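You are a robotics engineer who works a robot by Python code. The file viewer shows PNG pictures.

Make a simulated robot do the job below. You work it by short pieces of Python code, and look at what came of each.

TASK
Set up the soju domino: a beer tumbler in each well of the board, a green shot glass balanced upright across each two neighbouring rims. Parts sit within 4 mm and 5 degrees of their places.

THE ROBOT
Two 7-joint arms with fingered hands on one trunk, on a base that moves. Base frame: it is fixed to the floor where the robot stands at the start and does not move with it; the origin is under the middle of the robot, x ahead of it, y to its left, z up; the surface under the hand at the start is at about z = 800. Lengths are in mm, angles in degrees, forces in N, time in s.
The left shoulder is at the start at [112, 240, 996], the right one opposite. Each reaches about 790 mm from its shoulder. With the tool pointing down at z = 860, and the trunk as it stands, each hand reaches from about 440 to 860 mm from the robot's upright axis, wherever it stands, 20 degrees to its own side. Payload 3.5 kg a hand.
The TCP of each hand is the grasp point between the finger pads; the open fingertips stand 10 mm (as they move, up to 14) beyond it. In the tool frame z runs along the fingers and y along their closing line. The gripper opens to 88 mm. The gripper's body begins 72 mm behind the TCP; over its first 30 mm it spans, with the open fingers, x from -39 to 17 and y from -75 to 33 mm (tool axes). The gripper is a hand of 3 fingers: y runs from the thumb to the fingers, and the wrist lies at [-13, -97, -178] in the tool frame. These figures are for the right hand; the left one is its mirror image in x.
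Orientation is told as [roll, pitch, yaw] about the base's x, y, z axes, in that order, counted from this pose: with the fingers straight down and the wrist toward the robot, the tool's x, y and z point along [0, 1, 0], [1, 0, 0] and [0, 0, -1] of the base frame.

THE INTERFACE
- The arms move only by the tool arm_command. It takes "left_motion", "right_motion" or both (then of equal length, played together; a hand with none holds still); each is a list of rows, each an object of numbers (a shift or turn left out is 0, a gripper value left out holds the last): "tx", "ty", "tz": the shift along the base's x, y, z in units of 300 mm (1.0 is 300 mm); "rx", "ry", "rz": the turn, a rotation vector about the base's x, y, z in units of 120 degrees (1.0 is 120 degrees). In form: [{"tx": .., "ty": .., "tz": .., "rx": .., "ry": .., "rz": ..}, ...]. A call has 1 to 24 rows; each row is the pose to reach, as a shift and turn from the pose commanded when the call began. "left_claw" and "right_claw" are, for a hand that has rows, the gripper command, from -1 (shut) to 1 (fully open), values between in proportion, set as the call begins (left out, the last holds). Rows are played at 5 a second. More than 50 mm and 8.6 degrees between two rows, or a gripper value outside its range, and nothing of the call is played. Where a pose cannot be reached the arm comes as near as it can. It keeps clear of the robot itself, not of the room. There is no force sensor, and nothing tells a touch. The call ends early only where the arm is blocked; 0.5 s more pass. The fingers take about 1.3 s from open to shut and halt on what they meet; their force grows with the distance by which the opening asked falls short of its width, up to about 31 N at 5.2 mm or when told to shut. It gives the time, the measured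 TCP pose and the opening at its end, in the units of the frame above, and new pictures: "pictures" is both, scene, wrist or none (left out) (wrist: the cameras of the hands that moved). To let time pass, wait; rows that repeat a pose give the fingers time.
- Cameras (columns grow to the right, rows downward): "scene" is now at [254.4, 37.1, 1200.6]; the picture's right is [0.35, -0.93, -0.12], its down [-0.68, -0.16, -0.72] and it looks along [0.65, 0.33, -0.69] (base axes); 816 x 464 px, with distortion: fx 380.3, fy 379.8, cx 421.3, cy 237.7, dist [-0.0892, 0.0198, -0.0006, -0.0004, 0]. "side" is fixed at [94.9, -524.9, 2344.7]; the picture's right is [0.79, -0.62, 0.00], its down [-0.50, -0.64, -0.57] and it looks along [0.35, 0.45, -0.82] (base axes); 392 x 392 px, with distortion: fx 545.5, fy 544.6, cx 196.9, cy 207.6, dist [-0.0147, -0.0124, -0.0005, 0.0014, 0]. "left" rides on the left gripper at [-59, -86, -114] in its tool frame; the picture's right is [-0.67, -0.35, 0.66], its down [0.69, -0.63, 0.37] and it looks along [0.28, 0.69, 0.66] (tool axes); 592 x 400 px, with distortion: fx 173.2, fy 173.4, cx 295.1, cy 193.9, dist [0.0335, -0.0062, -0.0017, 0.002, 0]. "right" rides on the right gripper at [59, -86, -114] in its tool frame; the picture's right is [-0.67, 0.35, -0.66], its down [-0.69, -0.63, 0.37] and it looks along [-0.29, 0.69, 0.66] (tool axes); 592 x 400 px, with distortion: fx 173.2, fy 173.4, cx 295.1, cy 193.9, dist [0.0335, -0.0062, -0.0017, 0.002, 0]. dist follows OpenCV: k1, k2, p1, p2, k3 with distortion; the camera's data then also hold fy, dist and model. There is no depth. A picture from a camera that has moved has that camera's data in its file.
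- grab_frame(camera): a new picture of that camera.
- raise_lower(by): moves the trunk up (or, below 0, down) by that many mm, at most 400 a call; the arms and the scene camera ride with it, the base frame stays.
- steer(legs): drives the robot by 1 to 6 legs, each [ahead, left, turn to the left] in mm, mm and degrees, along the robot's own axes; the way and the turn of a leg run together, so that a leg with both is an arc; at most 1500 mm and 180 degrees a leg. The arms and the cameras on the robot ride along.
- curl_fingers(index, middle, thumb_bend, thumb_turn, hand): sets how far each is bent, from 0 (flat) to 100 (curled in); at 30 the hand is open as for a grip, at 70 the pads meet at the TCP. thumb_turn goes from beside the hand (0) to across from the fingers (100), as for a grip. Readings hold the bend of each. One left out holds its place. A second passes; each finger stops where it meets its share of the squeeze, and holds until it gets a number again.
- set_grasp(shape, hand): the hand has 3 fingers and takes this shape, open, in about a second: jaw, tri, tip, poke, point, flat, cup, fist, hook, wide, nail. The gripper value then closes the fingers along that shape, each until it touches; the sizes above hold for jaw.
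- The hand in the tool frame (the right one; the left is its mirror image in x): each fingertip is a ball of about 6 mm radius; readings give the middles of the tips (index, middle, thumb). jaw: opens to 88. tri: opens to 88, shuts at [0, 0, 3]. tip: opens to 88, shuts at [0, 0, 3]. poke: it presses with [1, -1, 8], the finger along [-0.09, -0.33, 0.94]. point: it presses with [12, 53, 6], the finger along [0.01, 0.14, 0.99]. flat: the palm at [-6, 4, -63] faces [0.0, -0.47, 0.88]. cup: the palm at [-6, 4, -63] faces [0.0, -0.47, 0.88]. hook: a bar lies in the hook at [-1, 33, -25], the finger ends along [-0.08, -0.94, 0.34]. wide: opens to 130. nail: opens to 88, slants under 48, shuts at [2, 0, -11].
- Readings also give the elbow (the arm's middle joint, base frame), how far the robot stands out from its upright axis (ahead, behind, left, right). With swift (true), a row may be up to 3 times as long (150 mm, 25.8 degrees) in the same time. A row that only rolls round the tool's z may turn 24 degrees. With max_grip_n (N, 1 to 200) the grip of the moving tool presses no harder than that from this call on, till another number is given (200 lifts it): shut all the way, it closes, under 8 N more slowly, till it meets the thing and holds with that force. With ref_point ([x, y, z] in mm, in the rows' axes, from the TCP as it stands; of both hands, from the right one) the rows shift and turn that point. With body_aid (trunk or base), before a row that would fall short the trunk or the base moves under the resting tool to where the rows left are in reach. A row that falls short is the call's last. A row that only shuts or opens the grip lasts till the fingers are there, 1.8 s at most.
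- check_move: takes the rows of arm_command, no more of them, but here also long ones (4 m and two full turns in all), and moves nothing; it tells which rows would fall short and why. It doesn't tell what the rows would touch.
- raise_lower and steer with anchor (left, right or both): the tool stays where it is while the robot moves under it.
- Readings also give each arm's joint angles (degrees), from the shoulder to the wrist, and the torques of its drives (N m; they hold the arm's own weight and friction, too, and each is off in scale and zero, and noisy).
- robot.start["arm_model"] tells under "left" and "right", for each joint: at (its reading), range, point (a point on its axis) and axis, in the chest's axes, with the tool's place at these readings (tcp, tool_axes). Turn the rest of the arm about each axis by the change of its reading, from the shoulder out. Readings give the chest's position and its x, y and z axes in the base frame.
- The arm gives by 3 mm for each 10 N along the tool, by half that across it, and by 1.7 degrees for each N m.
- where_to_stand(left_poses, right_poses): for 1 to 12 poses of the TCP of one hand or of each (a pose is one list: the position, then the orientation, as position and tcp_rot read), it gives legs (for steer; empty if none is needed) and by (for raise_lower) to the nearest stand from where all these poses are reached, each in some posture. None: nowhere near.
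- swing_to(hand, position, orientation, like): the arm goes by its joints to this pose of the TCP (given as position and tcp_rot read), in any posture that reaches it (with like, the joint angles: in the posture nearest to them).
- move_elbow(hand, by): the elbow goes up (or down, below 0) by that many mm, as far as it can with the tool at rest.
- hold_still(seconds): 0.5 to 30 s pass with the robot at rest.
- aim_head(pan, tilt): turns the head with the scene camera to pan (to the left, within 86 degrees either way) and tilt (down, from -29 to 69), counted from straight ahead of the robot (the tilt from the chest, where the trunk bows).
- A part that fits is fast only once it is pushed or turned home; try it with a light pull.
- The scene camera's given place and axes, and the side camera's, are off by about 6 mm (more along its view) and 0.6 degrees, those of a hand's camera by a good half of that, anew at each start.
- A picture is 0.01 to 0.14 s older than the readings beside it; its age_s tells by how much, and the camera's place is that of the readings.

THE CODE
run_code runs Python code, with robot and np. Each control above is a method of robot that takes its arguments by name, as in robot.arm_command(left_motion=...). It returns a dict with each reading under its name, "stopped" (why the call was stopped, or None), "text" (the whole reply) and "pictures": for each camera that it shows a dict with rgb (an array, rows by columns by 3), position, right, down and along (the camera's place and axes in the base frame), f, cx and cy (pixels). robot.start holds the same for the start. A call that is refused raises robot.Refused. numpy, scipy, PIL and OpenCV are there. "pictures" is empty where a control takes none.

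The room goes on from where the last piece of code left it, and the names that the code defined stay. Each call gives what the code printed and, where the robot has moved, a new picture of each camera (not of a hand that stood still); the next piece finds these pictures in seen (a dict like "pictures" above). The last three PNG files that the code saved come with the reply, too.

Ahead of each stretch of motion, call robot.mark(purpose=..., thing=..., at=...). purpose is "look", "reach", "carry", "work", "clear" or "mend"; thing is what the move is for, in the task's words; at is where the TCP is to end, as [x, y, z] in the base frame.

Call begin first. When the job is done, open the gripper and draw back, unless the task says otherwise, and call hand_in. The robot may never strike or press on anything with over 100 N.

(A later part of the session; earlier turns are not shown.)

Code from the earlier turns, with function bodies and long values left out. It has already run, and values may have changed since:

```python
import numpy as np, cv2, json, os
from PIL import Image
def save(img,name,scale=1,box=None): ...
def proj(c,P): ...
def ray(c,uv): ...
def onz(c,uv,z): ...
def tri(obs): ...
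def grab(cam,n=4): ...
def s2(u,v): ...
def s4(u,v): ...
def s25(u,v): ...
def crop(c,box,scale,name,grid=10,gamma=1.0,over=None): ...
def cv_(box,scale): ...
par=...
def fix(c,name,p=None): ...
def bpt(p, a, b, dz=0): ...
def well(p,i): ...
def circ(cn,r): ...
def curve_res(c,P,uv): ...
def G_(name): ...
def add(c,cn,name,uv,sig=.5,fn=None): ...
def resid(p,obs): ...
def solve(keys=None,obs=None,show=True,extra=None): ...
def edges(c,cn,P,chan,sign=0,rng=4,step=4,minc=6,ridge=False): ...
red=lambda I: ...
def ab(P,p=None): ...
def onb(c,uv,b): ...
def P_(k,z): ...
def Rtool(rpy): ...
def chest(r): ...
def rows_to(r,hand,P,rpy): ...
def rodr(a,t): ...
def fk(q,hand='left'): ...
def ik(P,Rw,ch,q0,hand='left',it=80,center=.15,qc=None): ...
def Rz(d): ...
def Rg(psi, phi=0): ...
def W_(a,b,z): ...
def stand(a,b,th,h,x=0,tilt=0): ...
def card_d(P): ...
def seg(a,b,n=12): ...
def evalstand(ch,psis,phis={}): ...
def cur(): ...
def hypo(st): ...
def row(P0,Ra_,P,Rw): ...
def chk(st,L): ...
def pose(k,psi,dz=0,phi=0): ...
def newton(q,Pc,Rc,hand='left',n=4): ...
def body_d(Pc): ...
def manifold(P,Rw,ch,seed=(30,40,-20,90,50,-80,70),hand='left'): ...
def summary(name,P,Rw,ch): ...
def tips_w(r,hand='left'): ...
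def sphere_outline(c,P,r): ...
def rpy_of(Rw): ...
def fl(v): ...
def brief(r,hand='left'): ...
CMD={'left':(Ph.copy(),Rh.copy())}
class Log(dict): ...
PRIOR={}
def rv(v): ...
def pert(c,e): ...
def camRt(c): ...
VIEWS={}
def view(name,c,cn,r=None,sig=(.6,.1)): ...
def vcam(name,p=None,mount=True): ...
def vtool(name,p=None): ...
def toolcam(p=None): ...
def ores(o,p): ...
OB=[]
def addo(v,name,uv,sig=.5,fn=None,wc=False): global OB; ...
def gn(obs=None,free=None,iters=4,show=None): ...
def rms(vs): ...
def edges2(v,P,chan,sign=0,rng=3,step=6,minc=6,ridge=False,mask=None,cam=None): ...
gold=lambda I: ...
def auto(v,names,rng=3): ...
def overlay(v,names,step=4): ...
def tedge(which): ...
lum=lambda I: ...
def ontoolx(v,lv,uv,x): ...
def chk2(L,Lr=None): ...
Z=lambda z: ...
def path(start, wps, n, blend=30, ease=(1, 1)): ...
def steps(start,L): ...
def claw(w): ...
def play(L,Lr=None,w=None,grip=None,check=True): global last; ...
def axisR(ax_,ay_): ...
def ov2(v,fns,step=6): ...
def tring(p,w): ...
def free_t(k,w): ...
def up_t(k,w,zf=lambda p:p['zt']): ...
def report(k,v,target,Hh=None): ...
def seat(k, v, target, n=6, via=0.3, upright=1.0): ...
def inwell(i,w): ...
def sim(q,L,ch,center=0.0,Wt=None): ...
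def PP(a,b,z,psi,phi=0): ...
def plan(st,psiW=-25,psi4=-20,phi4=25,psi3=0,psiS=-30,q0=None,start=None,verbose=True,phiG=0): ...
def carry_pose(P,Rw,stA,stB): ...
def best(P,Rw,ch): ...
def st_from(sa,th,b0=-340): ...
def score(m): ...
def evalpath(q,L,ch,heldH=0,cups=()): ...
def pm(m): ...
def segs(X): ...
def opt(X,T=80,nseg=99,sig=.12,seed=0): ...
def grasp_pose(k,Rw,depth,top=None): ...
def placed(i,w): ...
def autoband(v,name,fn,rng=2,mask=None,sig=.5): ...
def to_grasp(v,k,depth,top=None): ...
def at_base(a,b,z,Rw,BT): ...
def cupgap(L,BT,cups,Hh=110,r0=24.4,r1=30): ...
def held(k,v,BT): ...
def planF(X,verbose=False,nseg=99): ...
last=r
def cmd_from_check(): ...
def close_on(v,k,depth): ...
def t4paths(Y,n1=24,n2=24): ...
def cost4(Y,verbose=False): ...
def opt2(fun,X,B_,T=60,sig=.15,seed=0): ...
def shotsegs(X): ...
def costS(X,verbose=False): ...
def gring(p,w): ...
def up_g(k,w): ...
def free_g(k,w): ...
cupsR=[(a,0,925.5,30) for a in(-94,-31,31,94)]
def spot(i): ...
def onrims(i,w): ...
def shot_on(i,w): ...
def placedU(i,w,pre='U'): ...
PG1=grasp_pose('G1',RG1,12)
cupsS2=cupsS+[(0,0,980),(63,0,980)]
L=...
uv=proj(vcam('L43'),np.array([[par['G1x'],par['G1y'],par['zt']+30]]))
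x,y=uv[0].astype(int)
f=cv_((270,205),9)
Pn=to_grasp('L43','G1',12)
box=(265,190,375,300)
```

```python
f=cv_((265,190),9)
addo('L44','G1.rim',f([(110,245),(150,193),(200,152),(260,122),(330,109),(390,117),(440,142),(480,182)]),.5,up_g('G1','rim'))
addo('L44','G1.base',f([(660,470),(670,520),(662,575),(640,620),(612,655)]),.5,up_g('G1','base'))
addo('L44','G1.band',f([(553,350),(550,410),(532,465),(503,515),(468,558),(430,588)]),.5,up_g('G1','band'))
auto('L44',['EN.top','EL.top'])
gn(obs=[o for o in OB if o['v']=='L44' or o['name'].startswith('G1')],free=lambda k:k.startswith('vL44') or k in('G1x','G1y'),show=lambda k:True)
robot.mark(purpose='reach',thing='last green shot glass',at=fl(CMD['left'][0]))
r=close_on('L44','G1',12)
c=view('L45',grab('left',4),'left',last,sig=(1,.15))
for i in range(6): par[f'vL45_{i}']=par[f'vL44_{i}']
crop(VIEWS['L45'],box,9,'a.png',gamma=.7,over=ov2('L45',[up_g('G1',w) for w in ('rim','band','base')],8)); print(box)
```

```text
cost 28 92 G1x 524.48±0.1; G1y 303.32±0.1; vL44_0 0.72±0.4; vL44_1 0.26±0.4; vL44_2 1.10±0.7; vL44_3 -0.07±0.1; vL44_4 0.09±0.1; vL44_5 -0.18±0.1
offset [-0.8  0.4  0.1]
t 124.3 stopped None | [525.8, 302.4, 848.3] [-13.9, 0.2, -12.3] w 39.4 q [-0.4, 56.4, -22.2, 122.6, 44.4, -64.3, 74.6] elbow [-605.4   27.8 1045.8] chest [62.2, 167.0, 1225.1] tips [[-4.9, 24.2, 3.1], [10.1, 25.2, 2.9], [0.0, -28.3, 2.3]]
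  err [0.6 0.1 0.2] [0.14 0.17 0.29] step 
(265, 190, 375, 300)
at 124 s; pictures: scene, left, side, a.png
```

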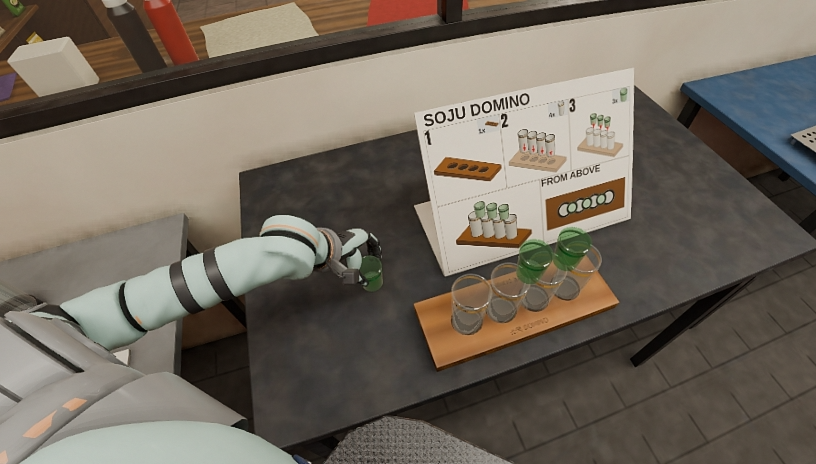

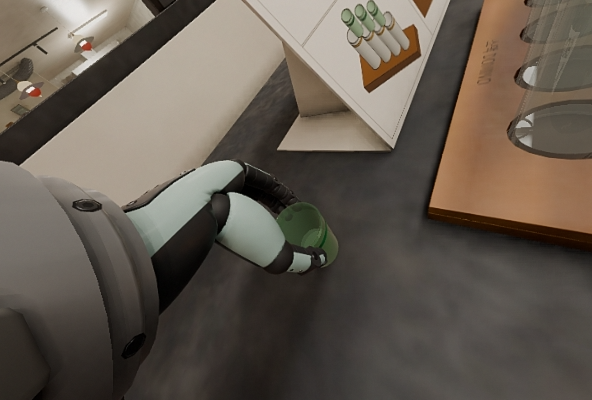

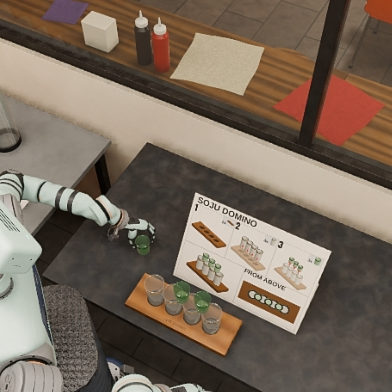

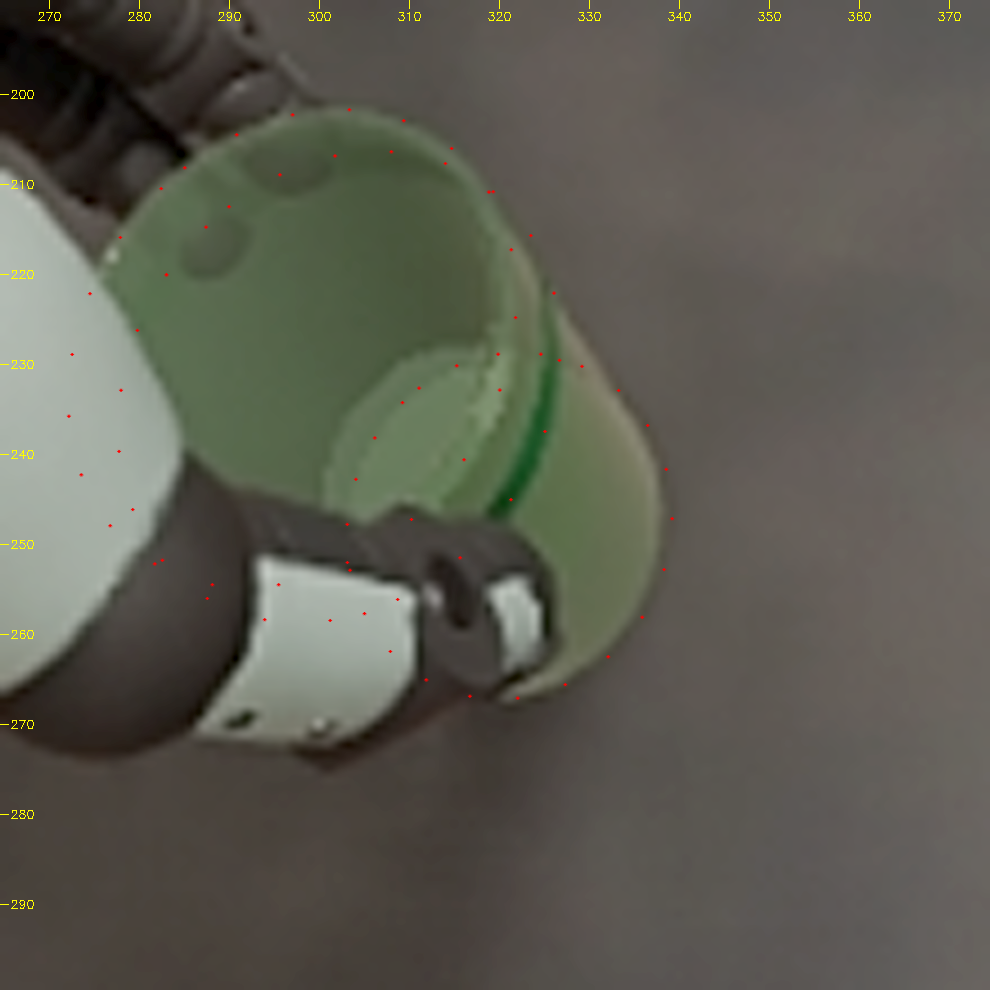

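```python
P,R=vtool('L45'); BT=(np.array([par['G1x']-.3,par['G1y'],par['zt']])-P)@R; print(BT)
q=np.array(last['left_joint angles']); P0,R0_=CMD['left']
Rp=Rg(-26,14); zr=spot(1)[2]; sa=ab(spot(1))[0]; print(sa)
cupsR2=cupsR+[(0,0,981,23),(63,0,981,23)]
best=[]
for via in (PP(-150,98,990,-33,14),PP(-140,85,1000,-33,14),PP(-160,95,1000,-34,14),PP(-135,95,1000,-33,14)):
    wp=[(P0+Z(75),R0_),via,at_base(sa[0]-6,12,964,Rp,BT),at_base(sa[0],sa[1],zr+24,Rp,BT),at_base(sa[0],sa[1],zr+14,Rp,BT)]
    L=path(CMD['left'],wp,22,blend=35)
    qe,m,el=evalpath(q,L,chest(last),55,cupsS2); print(qe.round(),pm(m),el,np.round(steps(CMD['left'],L),1),cupgap(L,BT,cupsR,55,20,24),cupgap(L,BT,cupsR2[4:],55,20,24)); best.append(L)
print(np.array([ab(p+r_@BT)[0] for p,r_ in best[1]]).round())
```

```text
[12.03313258 -2.55031387 44.80054542]
[-62.5  -0.3 924.7]
[  44.   32.  -49.  132.   72. -138.  145.] mg=22 j=6 j4=17 j2=42 err=0 elz=1040 card=209 body=98 hand=54 wall=391 cup=154 [-369.   89. 1040.] [20.7  1.2] 13.2 16.4
[  44.   33.  -50.  132.   72. -138.  146.] mg=23 j=6 j4=15 j2=42 err=0 elz=1043 card=209 body=99 hand=58 wall=391 cup=155 [-369.   92. 1043.] [20.8  1.4] 13.2 16.4
[  45.   34.  -51.  132.   72. -137.  146.] mg=23 j=7 j4=12 j2=42 err=0 elz=1046 card=208 body=100 hand=63 wall=391 cup=156 [-369.   95. 1047.] [21.1  1.4] 13.2 16.4
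[  44.   33.  -50.  132.   72. -138.  146.] mg=23 j=6 j4=20 j2=42 err=0 elz=1044 card=209 body=99 hand=50 wall=391 cup=155 [-369.   92. 1044.] [21.   1.4] 13.2 16.4
[[-228.  138.  803.]
 [-228.  138.  807.]
 [-228.  138.  816.]
 [-228.  138.  829.]
 [-227.  138.  846.]
 [-225.  136.  864.]
 [-218.  132.  881.]
 [-207.  124.  895.]
 [-193.  116.  908.]
 [-179.  107.  920.]
 [-165.   98.  933.]
 [-151.   88.  944.]
 [-136.   77.  952.]
 [-122.   64.  956.]
 [-107.   49.  959.]
 [ -92.   35.  961.]
 [ -78.   21.  963.]
 [ -68.   10.  960.]
 [ -64.    2.  951.]
 [ -62.   -0.  944.]
 [ -62.   -0.  940.]
 [ -62.   -0.  939.]]
at 124 s; pictures: none, as the robot has not moved
```

```python
L=best[0]
robot.mark(purpose='carry',thing='last green shot glass',at=fl(at_base(sa[0],sa[1],zr,Rp,BT)[0]))
r=play(L)
view('L46',grab('left',4),'left',last,sig=(1,.15)); view('R46',grab('right',4),'right',sig=(2,.3)); view('S46',grab('scene',4),'scene',sig=(1,.12))
for i in range(6): par[f'vR46_{i}']=par[f'vR41_{i}']; par[f'vS46_{i}']=par[f'vS39_{i}']
held('K1','L46',BT)
fK=[free_g('K1',w) for w in ('rim','band','base')]
crop(VIEWS['L46'],box,9,'a.png',gamma=.7,over=ov2('L46',fK,8)); print(box)
for v in ('R46','S46'): print(v,proj(vcam(v),np.array([spot(1)+Z(35)])))
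Image.fromarray(VIEWS['R46']['rgb']).save('b.png')
```

```text
t 129.7 stopped None | [464.8, 96.0, 986.1] [-14.0, 0.2, -2.7] w 38.9 q [44.4, 32.9, -49.9, 132.6, 73.0, -139.5, 147.2] elbow [-368.6   94.8 1039.6] chest [63.5, 165.8, 1225.5] tips [[-4.9, 24.2, 3.1], [10.1, 25.2, 2.9], [0.3, -28.3, 1.9]]
  err [ 0.5 -0.5  1. ] [ 0.01  0.2  -0.11] step 
(265, 190, 375, 300)
R46 [[-14.9463883   32.18685191]]
S46 [[493.20485898 272.70403933]]
at 130 s; pictures: scene, left, side, a.png, b.png
```

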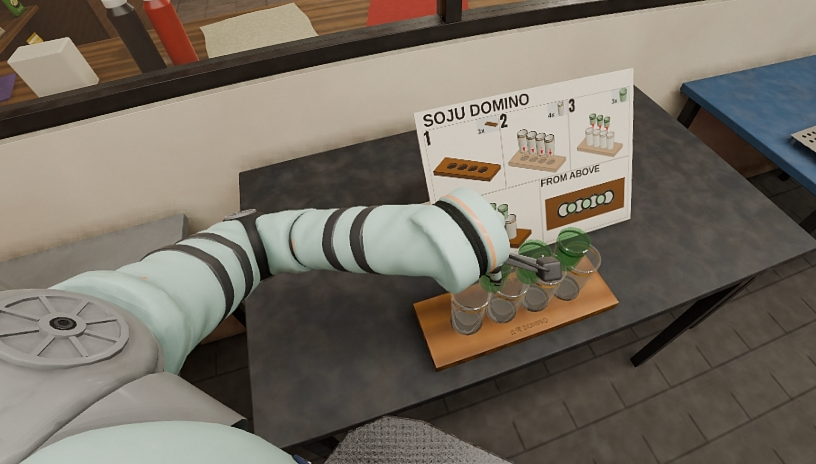

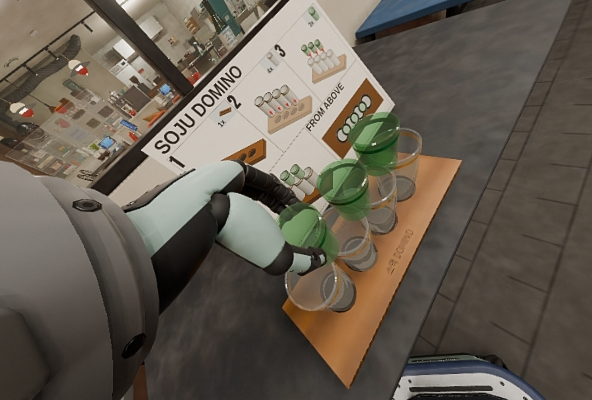

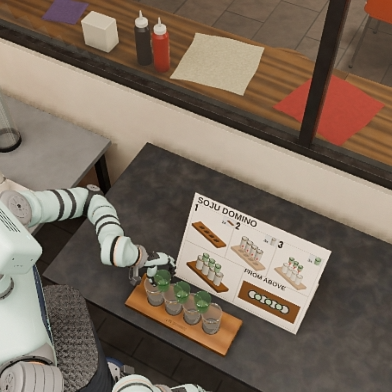

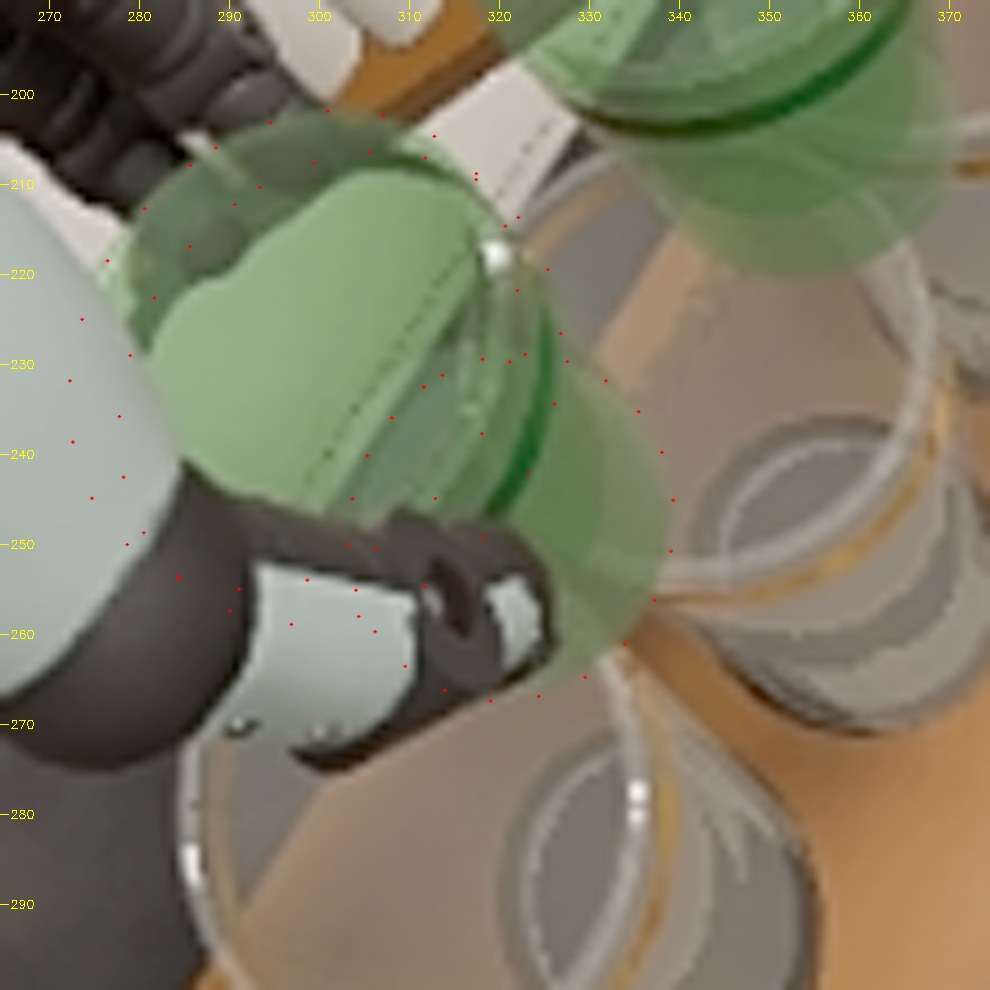

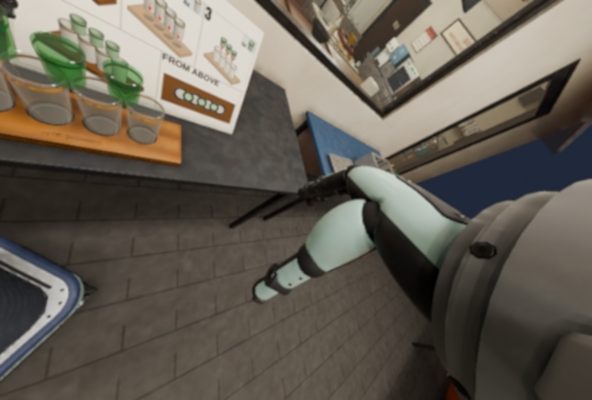

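```python
f=cv_((265,190),9)
addo('L46','K1.rim',f([(112,250),(150,195),(200,153),(260,123),(330,110),(390,119),(440,144),(480,185)]),.5,free_g('K1','rim'))
addo('L46','K1.base',f([(655,465),(667,515),(661,570),(640,617),(598,663),(555,686)]),.5,free_g('K1','base'))
addo('L46','K1.band',f([(545,340),(544,395),(532,445),(512,485),(497,508)]),.5,free_g('K1','band'))
fP=[placed(i,'band') for i in (1,2,3)]
crop(VIEWS['L46'],(270,100,470,395),3.4,'a.png',gamma=.8,over=ov2('L46',fP+[G_('EN.top'),G_('EL.top'),G_('ER.top')],8))
crop(VIEWS['S46'],(440,235,560,325),9,'b.png',gamma=.7,over=ov2('S46',fK+fP,8))
crop(VIEWS['R46'],(0,0,110,120),8,'c.png',gamma=.8,over=ov2('R46',fK+fP,8))
```

```text
at 130 s; pictures: a.png, b.png, c.png
```

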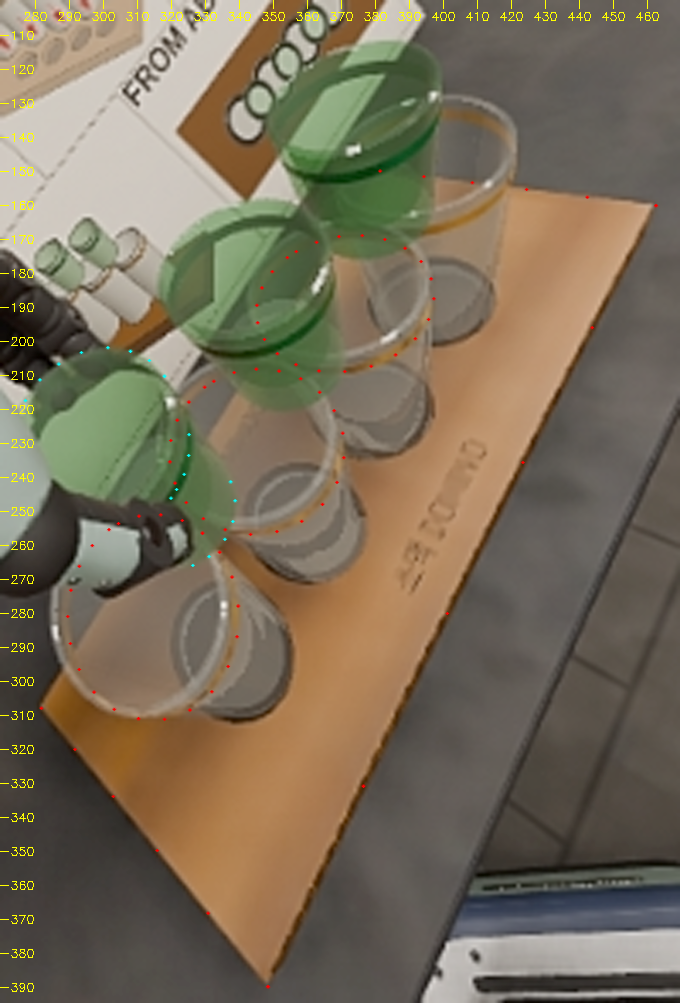

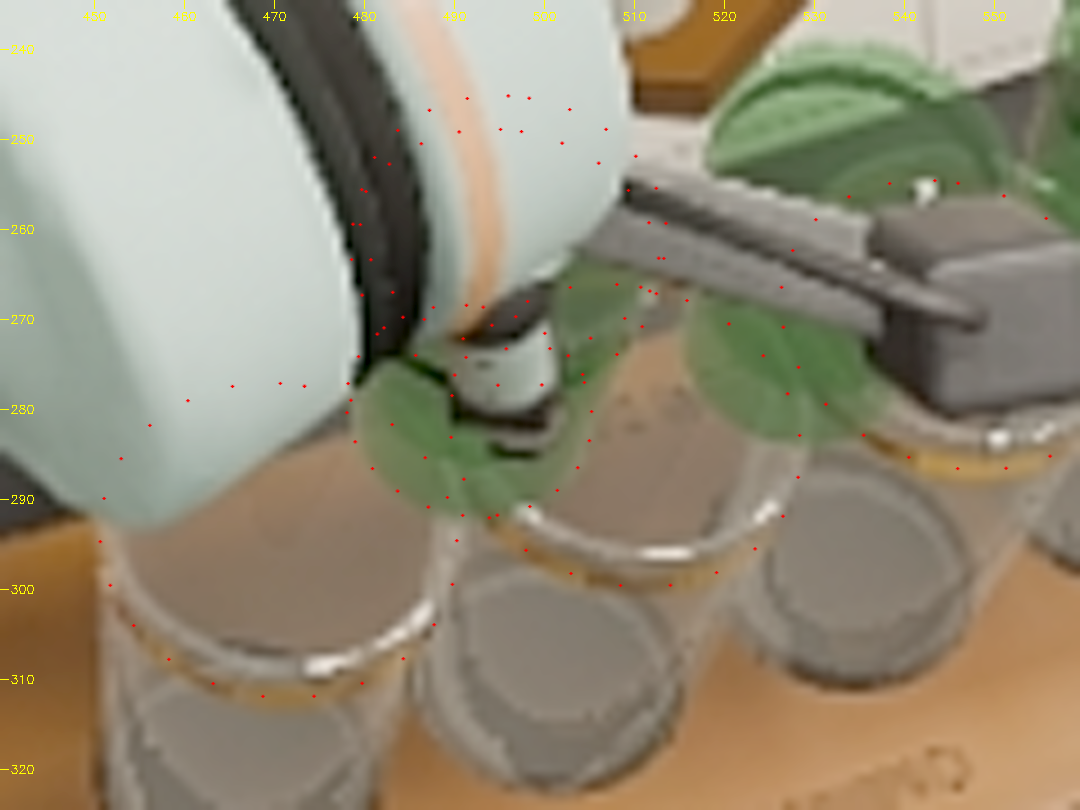

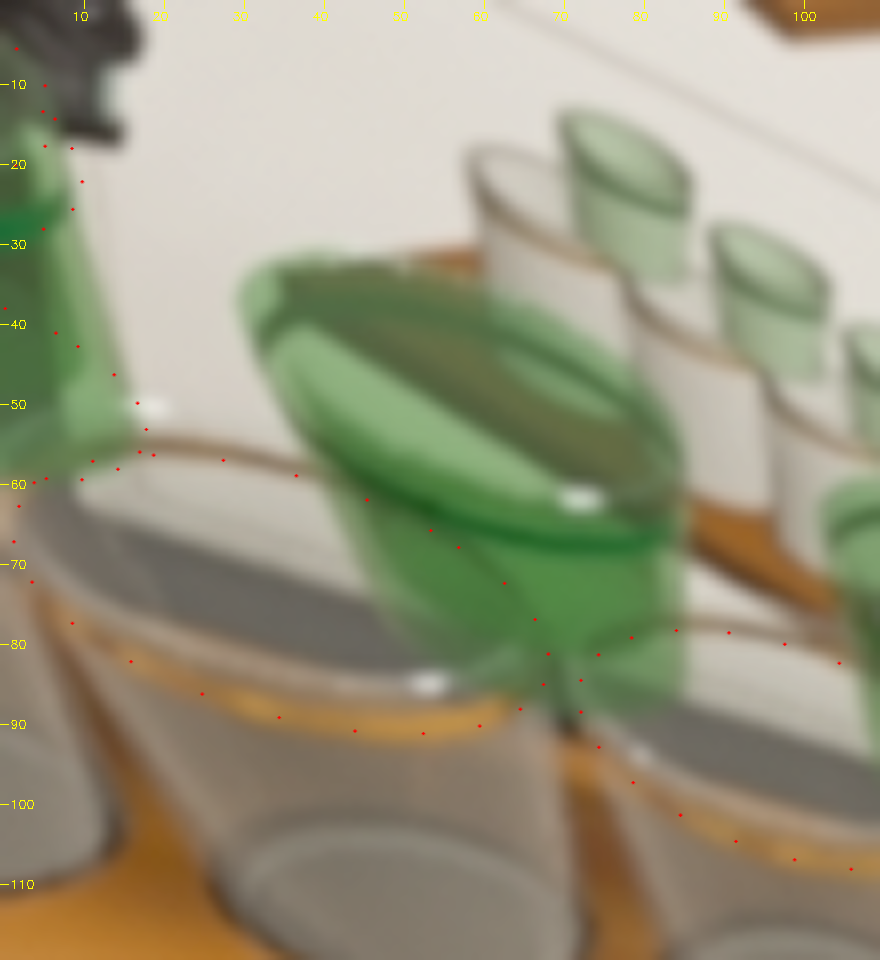

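```python
f=cv_((440,235),9)
addo('S46','K1.base',f([(353,415),(364,455),(390,488),(425,508),(470,517),(515,508),(555,486),(578,452)]),.5,free_g('K1','base'))
def mk(fn): return fn
autoband('S46','P1.band',placed(1,'band'),mask=lambda uv:uv[1]>300 if np.ndim(uv)==1 else uv[:,1]>300)
autoband('S46','P2.band',placed(2,'band'),mask=lambda uv:(uv[1]>293) if np.ndim(uv)==1 else uv[:,1]>293)
autoband('S46','P3.band',placed(3,'band'),mask=lambda uv:(uv[1]>283) if np.ndim(uv)==1 else uv[:,1]>283)
auto('S46',['EN.top','EL.top'])
for i in (1,2,3): autoband('L46',f'P{i}.band',placed(i,'band'))
auto('L46',['EN.top','EL.top','ER.top'])
for i in (2,3): autoband('R46',f'P{i}.band',placed(i,'band'),rng=3)
auto('R46',['EN.top','ER.top'])
f=cv_((0,0),8)
addo('R46','K1.base',f([(132,400),(137,430),(120,455),(80,473),(30,478)]),1.,free_g('K1','base'))
addo('R46','K1.band',f([(5,225),(30,222),(55,208)]),1.,free_g('K1','band'))
PRIOR['K1ax']=(0,1.5);PRIOR['K1ay']=(0,1.5);PRIOR['K1z']=(par['K1z'],1.0)
gn(obs=[o for o in OB if o['v'] in('L46','S46','R46')],free=lambda k:k[:4] in('vL46','vS46','vR46') or k.startswith('K1'),show=lambda k:True)
report('K1','L46',spot(1),par['h'])
print(ab(np.array([par['K1x'],par['K1y'],par['K1z']])),ab(spot(1)))
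crop(VIEWS['L46'],(270,190,390,320),7.5,'a.png',gamma=.8,over=ov2('L46',fP+fK,8))
crop(VIEWS['S46'],(440,235,560,325),9,'b.png',gamma=.7,over=ov2('S46',fK+fP,8))
crop(VIEWS['R46'],(0,0,110,120),8,'c.png',gamma=.8,over=ov2('R46',fK+fP,8))
```

```text
Traceback (most recent call last):
  File "code96", line 4, in <module>
    autoband('S46','P1.band',placed(1,'band'),mask=lambda uv:uv[1]>300 if np.ndim(uv)==1 else uv[:,1]>300)
    ~~~~~~~~^^^^^^^^^^^^^^^^^^^^^^^^^^^^^^^^^^^^^^^^^^^^^^^^^^^^^^^^^^^^^^^^^^^^^^^^^^^^^^^^^^^^^^^^^^^^^^
  File "code38", line 14, in autoband
    e=edges2(v,fn(par),gold,ridge=True,rng=rng,step=7,minc=3,mask=mask); addo(v,name,e if len(e)>3 else [],sig,fn)
  File "code18", line 74, in edges2
    if not front[i] or (mask is not None and not mask[i]): continue
                                                 ~~~~^^^
TypeError: 'function' object is not subscriptable
at 130 s; pictures: none, as the robot has not moved
```

```python
for i,y0 in ((1,300),(2,293),(3,283)):
    uv=proj(vcam('S46'),placed(i,'band')(par)); autoband('S46',f'P{i}.band',placed(i,'band'),mask=uv[:,1]>y0)
auto('S46',['EN.top','EL.top'])
for i in (1,2,3): autoband('L46',f'P{i}.band',placed(i,'band'))
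auto('L46',['EN.top','EL.top','ER.top'])
for i in (2,3): autoband('R46',f'P{i}.band',placed(i,'band'),rng=3)
auto('R46',['EN.top','ER.top'])
f=cv_((0,0),8)
addo('R46','K1.base',f([(132,400),(137,430),(120,455),(80,473),(30,478)]),1.,free_g('K1','base'))
addo('R46','K1.band',f([(5,225),(30,222),(55,208)]),1.,free_g('K1','band'))
PRIOR['K1ax']=(0,1.5);PRIOR['K1ay']=(0,1.5);PRIOR['K1z']=(par['K1z'],1.0)
gn(obs=[o for o in OB if o['v'] in('L46','S46','R46')],free=lambda k:k[:4] in('vL46','vS46','vR46') or k.startswith('K1'),show=lambda k:True)
report('K1','L46',spot(1),par['h'])
print(ab(np.array([par['K1x'],par['K1y'],par['K1z']])),ab(spot(1)))
crop(VIEWS['L46'],(270,190,390,320),7.5,'a.png',gamma=.8,over=ov2('L46',fP+fK,8))
crop(VIEWS['S46'],(440,235,560,325),9,'b.png',gamma=.7,over=ov2('S46',fK+fP,8))
crop(VIEWS['R46'],(0,0,110,120),8,'c.png',gamma=.8,over=ov2('R46',fK+fP,8))
```

```text
cost 41 186 K1ax 0.05±0.4; K1ay 0.22±0.4; K1x 462.08±0.3; K1y 97.27±0.3; K1z 938.76±0.5; vL46_0 0.86±0.4; vL46_1 0.01±0.4; vL46_2 -0.31±0.3; vL46_3 -0.07±0.1; vL46_4 -0.01±0.1; vL46_5 0.07±0.1; vR46_0 -0.86±1.4; vR46_1 -0.26±1.4; vR46_2 1.93±1.1; vR46_3 0.01±0.2; vR46_4 -0.07±0.2; vR46_5 0.08±0.2; vS46_0 0.23±0.8; vS46_1 0.10±0.7; vS46_2 -0.10±0.9; vS46_3 0.02±0.1; vS46_4 0.01±0.1; vS46_5 0.00±0.1
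tool [464.1  95.7 985.4] base [462.1  97.3 938.8] in tool [12.7 -1.9 45. ] top in tool [-0.6 -1.9 -8.5] lean 0.05 0.22 target-base [ -0.3   0.1 -14.1] sig [np.float64(0.3), np.float64(0.3), np.float64(0.5), np.float64(0.4), np.float64(0.4)]
[[-62.2  -0.1 938.8]] [[-62.5  -0.3 924.7]]
at 130 s; pictures: a.png, b.png, c.png
```

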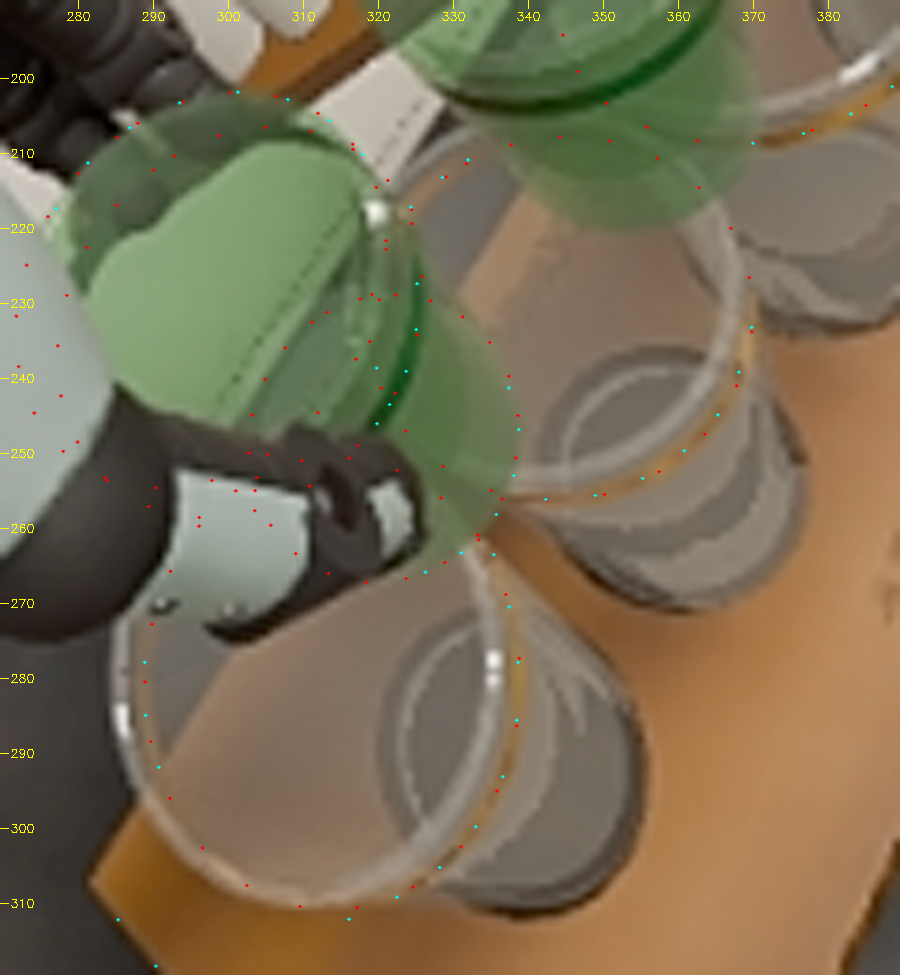

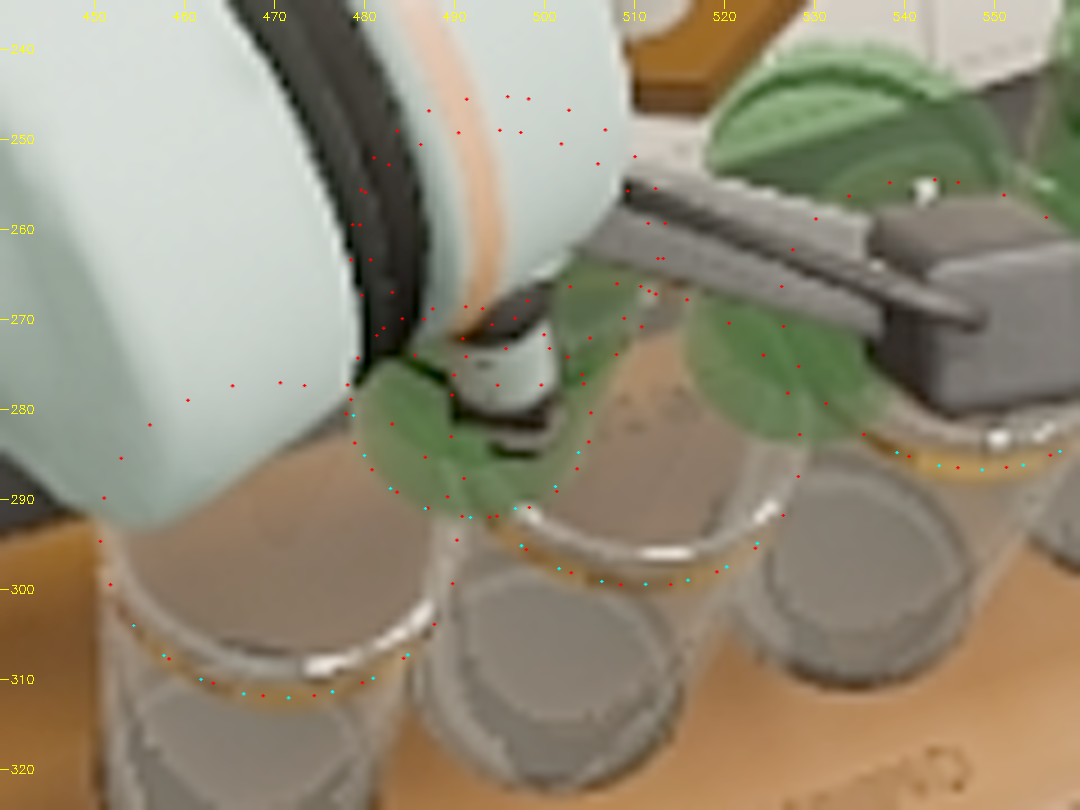

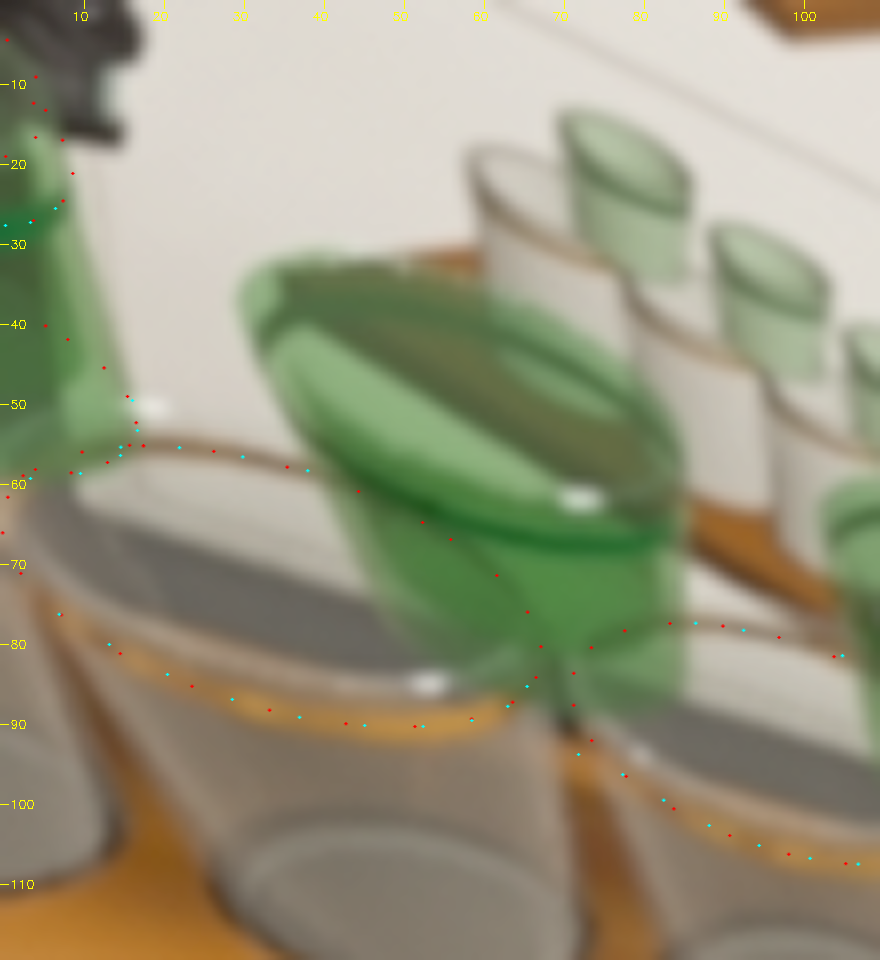

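```python
L=seat('K1','L46',spot(1)+np.array([.3,-.3,-.2]),n=8,via=.3,upright=.5)
robot.mark(purpose='carry',thing='last green shot glass',at=fl(L[-1][0]))
r=play(L)
view('L47',grab('left',4),'left',last,sig=(1,.15)); view('R47',grab('right',4),'right',sig=(2,.3)); view('S47',grab('scene',4),'scene',sig=(1,.12))
for i in range(6): par[f'vR47_{i}']=par[f'vR46_{i}']; par[f'vS47_{i}']=par[f'vS46_{i}']; par[f'vL47_{i}']=par[f'vL46_{i}']
P,R=vtool('L46'); BT=(np.array([par['K1x'],par['K1y'],par['K1z']])-P)@R
held('K1b','L47',BT); fK=[free_g('K1b',w) for w in ('rim','band','base')]
print(ab(np.array([par['K1bx'],par['K1by'],par['K1bz']])))
crop(VIEWS['L47'],(270,190,390,320),7.5,'a.png',gamma=.8,over=ov2('L47',fP+fK,8))
crop(VIEWS['S47'],(440,235,560,325),9,'b.png',gamma=.7,over=ov2('S47',fK+fP,8))
crop(VIEWS['R47'],(0,0,110,120),8,'c.png',gamma=.8,over=ov2('R47',fK+fP,8))
```

```text
t 131.7 stopped None | [464.9, 96.0, 972.9] [-14.0, 0.2, -2.7] w 39.1 q [43.1, 33.0, -51.3, 131.7, 68.5, -135.7, 144.6] elbow [-370.    94.3 1038.7] chest [63.2, 165.8, 1225.5] tips [[-4.9, 24.2, 3.1], [10.1, 25.2, 2.9], [0.3, -28.3, 1.9]]
  err [ 0.7 -0.3  2.1] [ 0.03  0.31 -0.11] step 
[[-62.   -0.4 925.5]]
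at 132 s; pictures: scene, left, side, a.png, b.png, c.png
```

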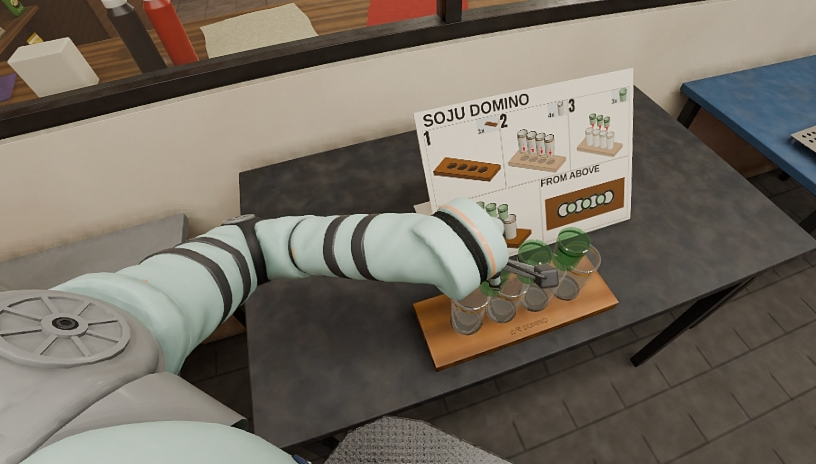

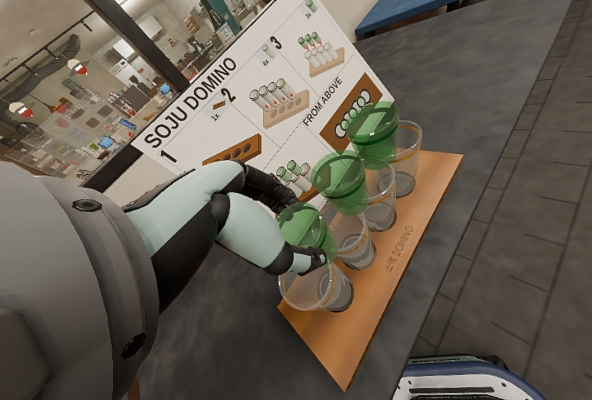

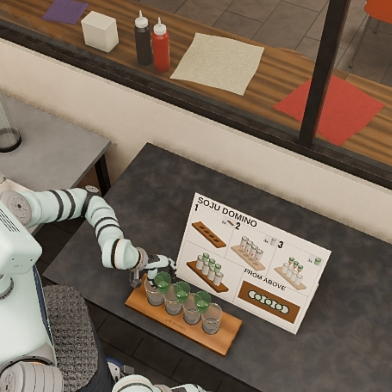

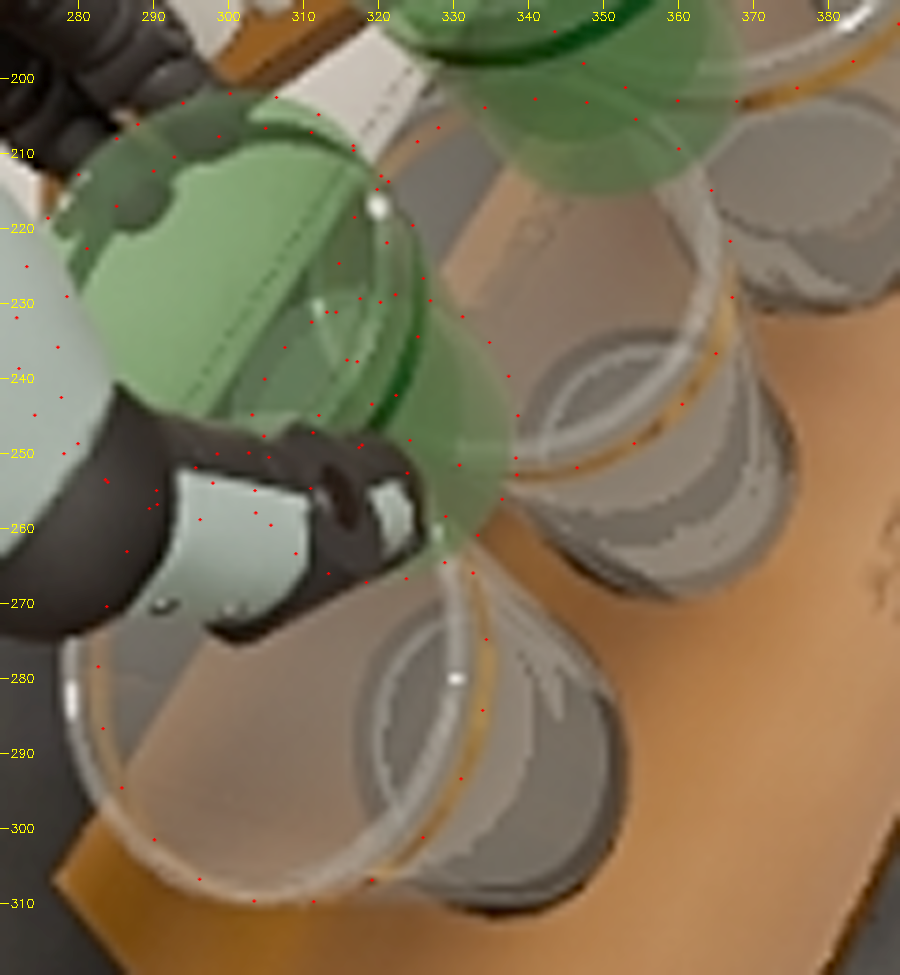

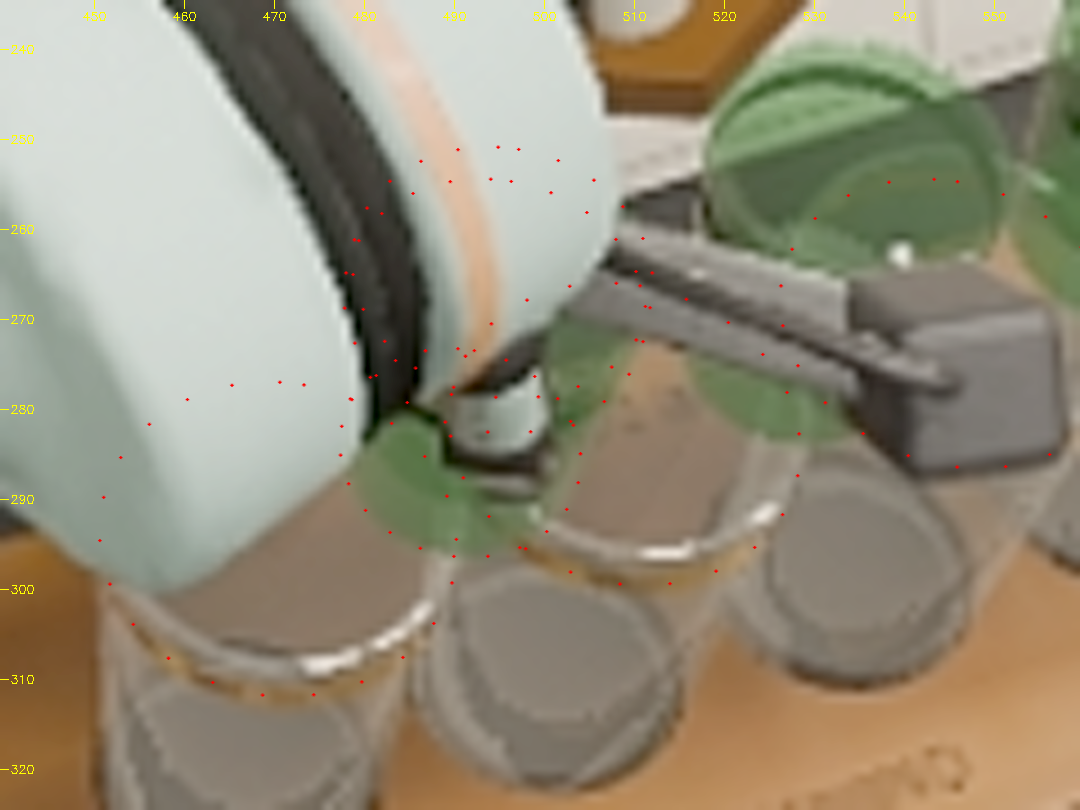

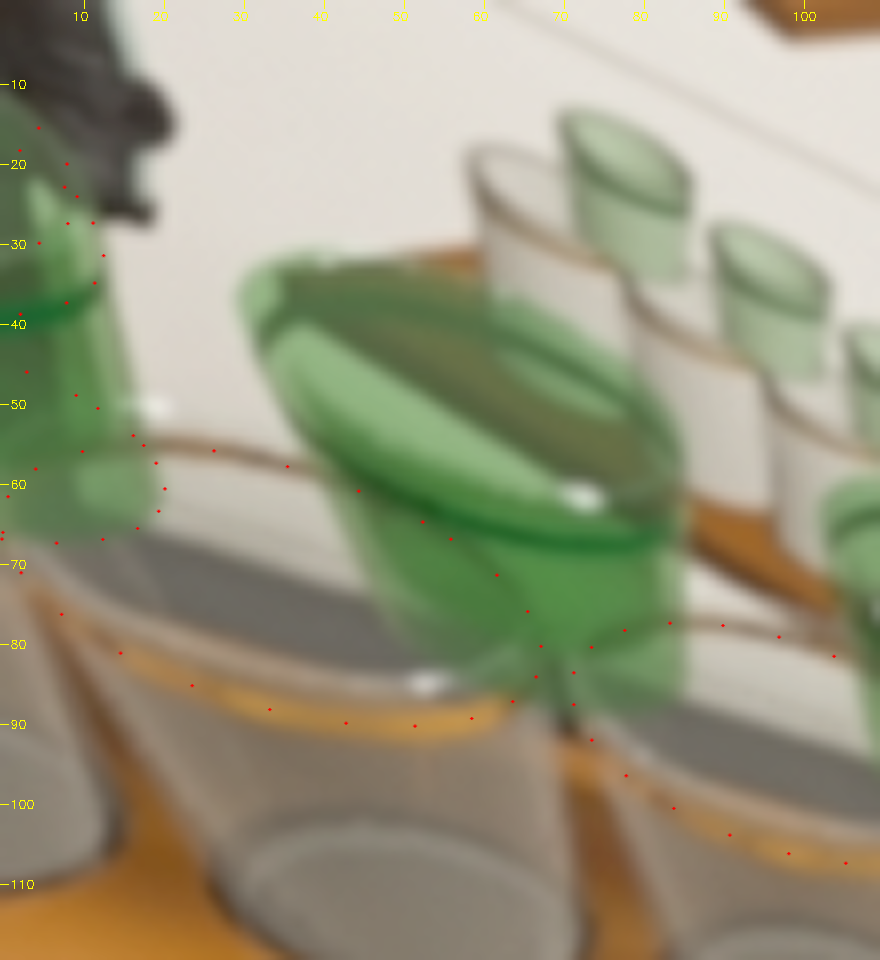

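```python
A=VIEWS['L46']['rgb']; B=VIEWS['L47']['rgb']; C=VIEWS['L45']['rgb']
ims=[]
for im in (C,A,B):
    ims.append(cv2.resize(im[222:270,308:344],None,fx=12,fy=12,interpolation=cv2.INTER_CUBIC))
o=np.hstack(ims).copy()
for y in range(0,o.shape[0],48): cv2.line(o,(0,y),(o.shape[1],y),(255,0,0),1)
for k in range(3):
    for x in range(0,432,48): cv2.line(o,(k*432+x,0),(k*432+x,o.shape[0]),(255,0,0),1)
Image.fromarray(o).save('a.png')
f=cv_((270,190),7.5)
addo('L47','K1b.rim',f([(60,195),(100,143),(150,108),(210,91),(270,94),(320,117),(355,150)]),.5,free_g('K1b','rim'))
addo('L47','K1b.base',f([(502,385),(513,425),(509,470),(493,508),(468,542),(420,568)]),.5,free_g('K1b','base'))
addo('L47','K1b.band',f([(415,285),(412,330),(403,370),(385,410),(374,424)]),.5,free_g('K1b','band'))
f=cv_((440,235),9)
addo('S47','K1b.base',f([(352,480),(368,512),(398,537),(435,552),(475,556),(510,547)]),.5,free_g('K1b','base'))
f=cv_((0,0),8)
addo('R47','K1b.base',f([(158,470),(160,495),(145,520),(105,535),(55,540)]),1.,free_g('K1b','base'))
addo('R47','K1b.band',f([(5,316),(40,315),(75,306),(95,292)]),1.,free_g('K1b','band'))
for i,y0 in ((1,302),(2,295)):
    uv=proj(vcam('S47'),placed(i,'band')(par)); autoband('S47',f'P{i}.band',placed(i,'band'),mask=uv[:,1]>y0)
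auto('S47',['EN.top','EL.top'])
for i in (1,2,3): autoband('L47',f'P{i}.band',placed(i,'band'))
auto('L47',['EN.top','EL.top','ER.top'])
for i in (2,3): autoband('R47',f'P{i}.band',placed(i,'band'),rng=3)
auto('R47',['EN.top','ER.top'])
PRIOR['K1bax']=(0,1.5);PRIOR['K1bay']=(0,1.5);PRIOR['K1bz']=(par['K1bz'],2.0)
gn(obs=[o for o in OB if o['v'] in('L47','S47','R47')],free=lambda k:k[:4] in('vL47','vS47','vR47') or k.startswith('K1b'),show=lambda k:k[0]=='K')
report('K1b','L47',spot(1),par['h'])
print(ab(np.array([par['K1bx'],par['K1by'],par['K1bz']])),ab(spot(1)))
print(last['left_joint torques'])
```

```text
cost 38 178 K1bax 0.63±0.4; K1bay 0.18±0.4; K1bx 462.33±0.4; K1by 97.28±0.3; K1bz 925.79±0.6
tool [463.9  95.1 972.6] base [462.3  97.3 925.8] in tool [13.3 -1.6 44.9] top in tool [-0.5 -1.5 -8.4] lean 0.63 0.18 target-base [-0.5  0.1 -1.1] sig [np.float64(0.4), np.float64(0.3), np.float64(0.6), np.float64(0.4), np.float64(0.4)]
[[-62.2   0.2 925.8]] [[-62.5  -0.3 924.7]]
[9.62, 2.31, 3.6, 2.77, -0.23, -0.14, 0.07]
at 132 s; pictures: a.png
```

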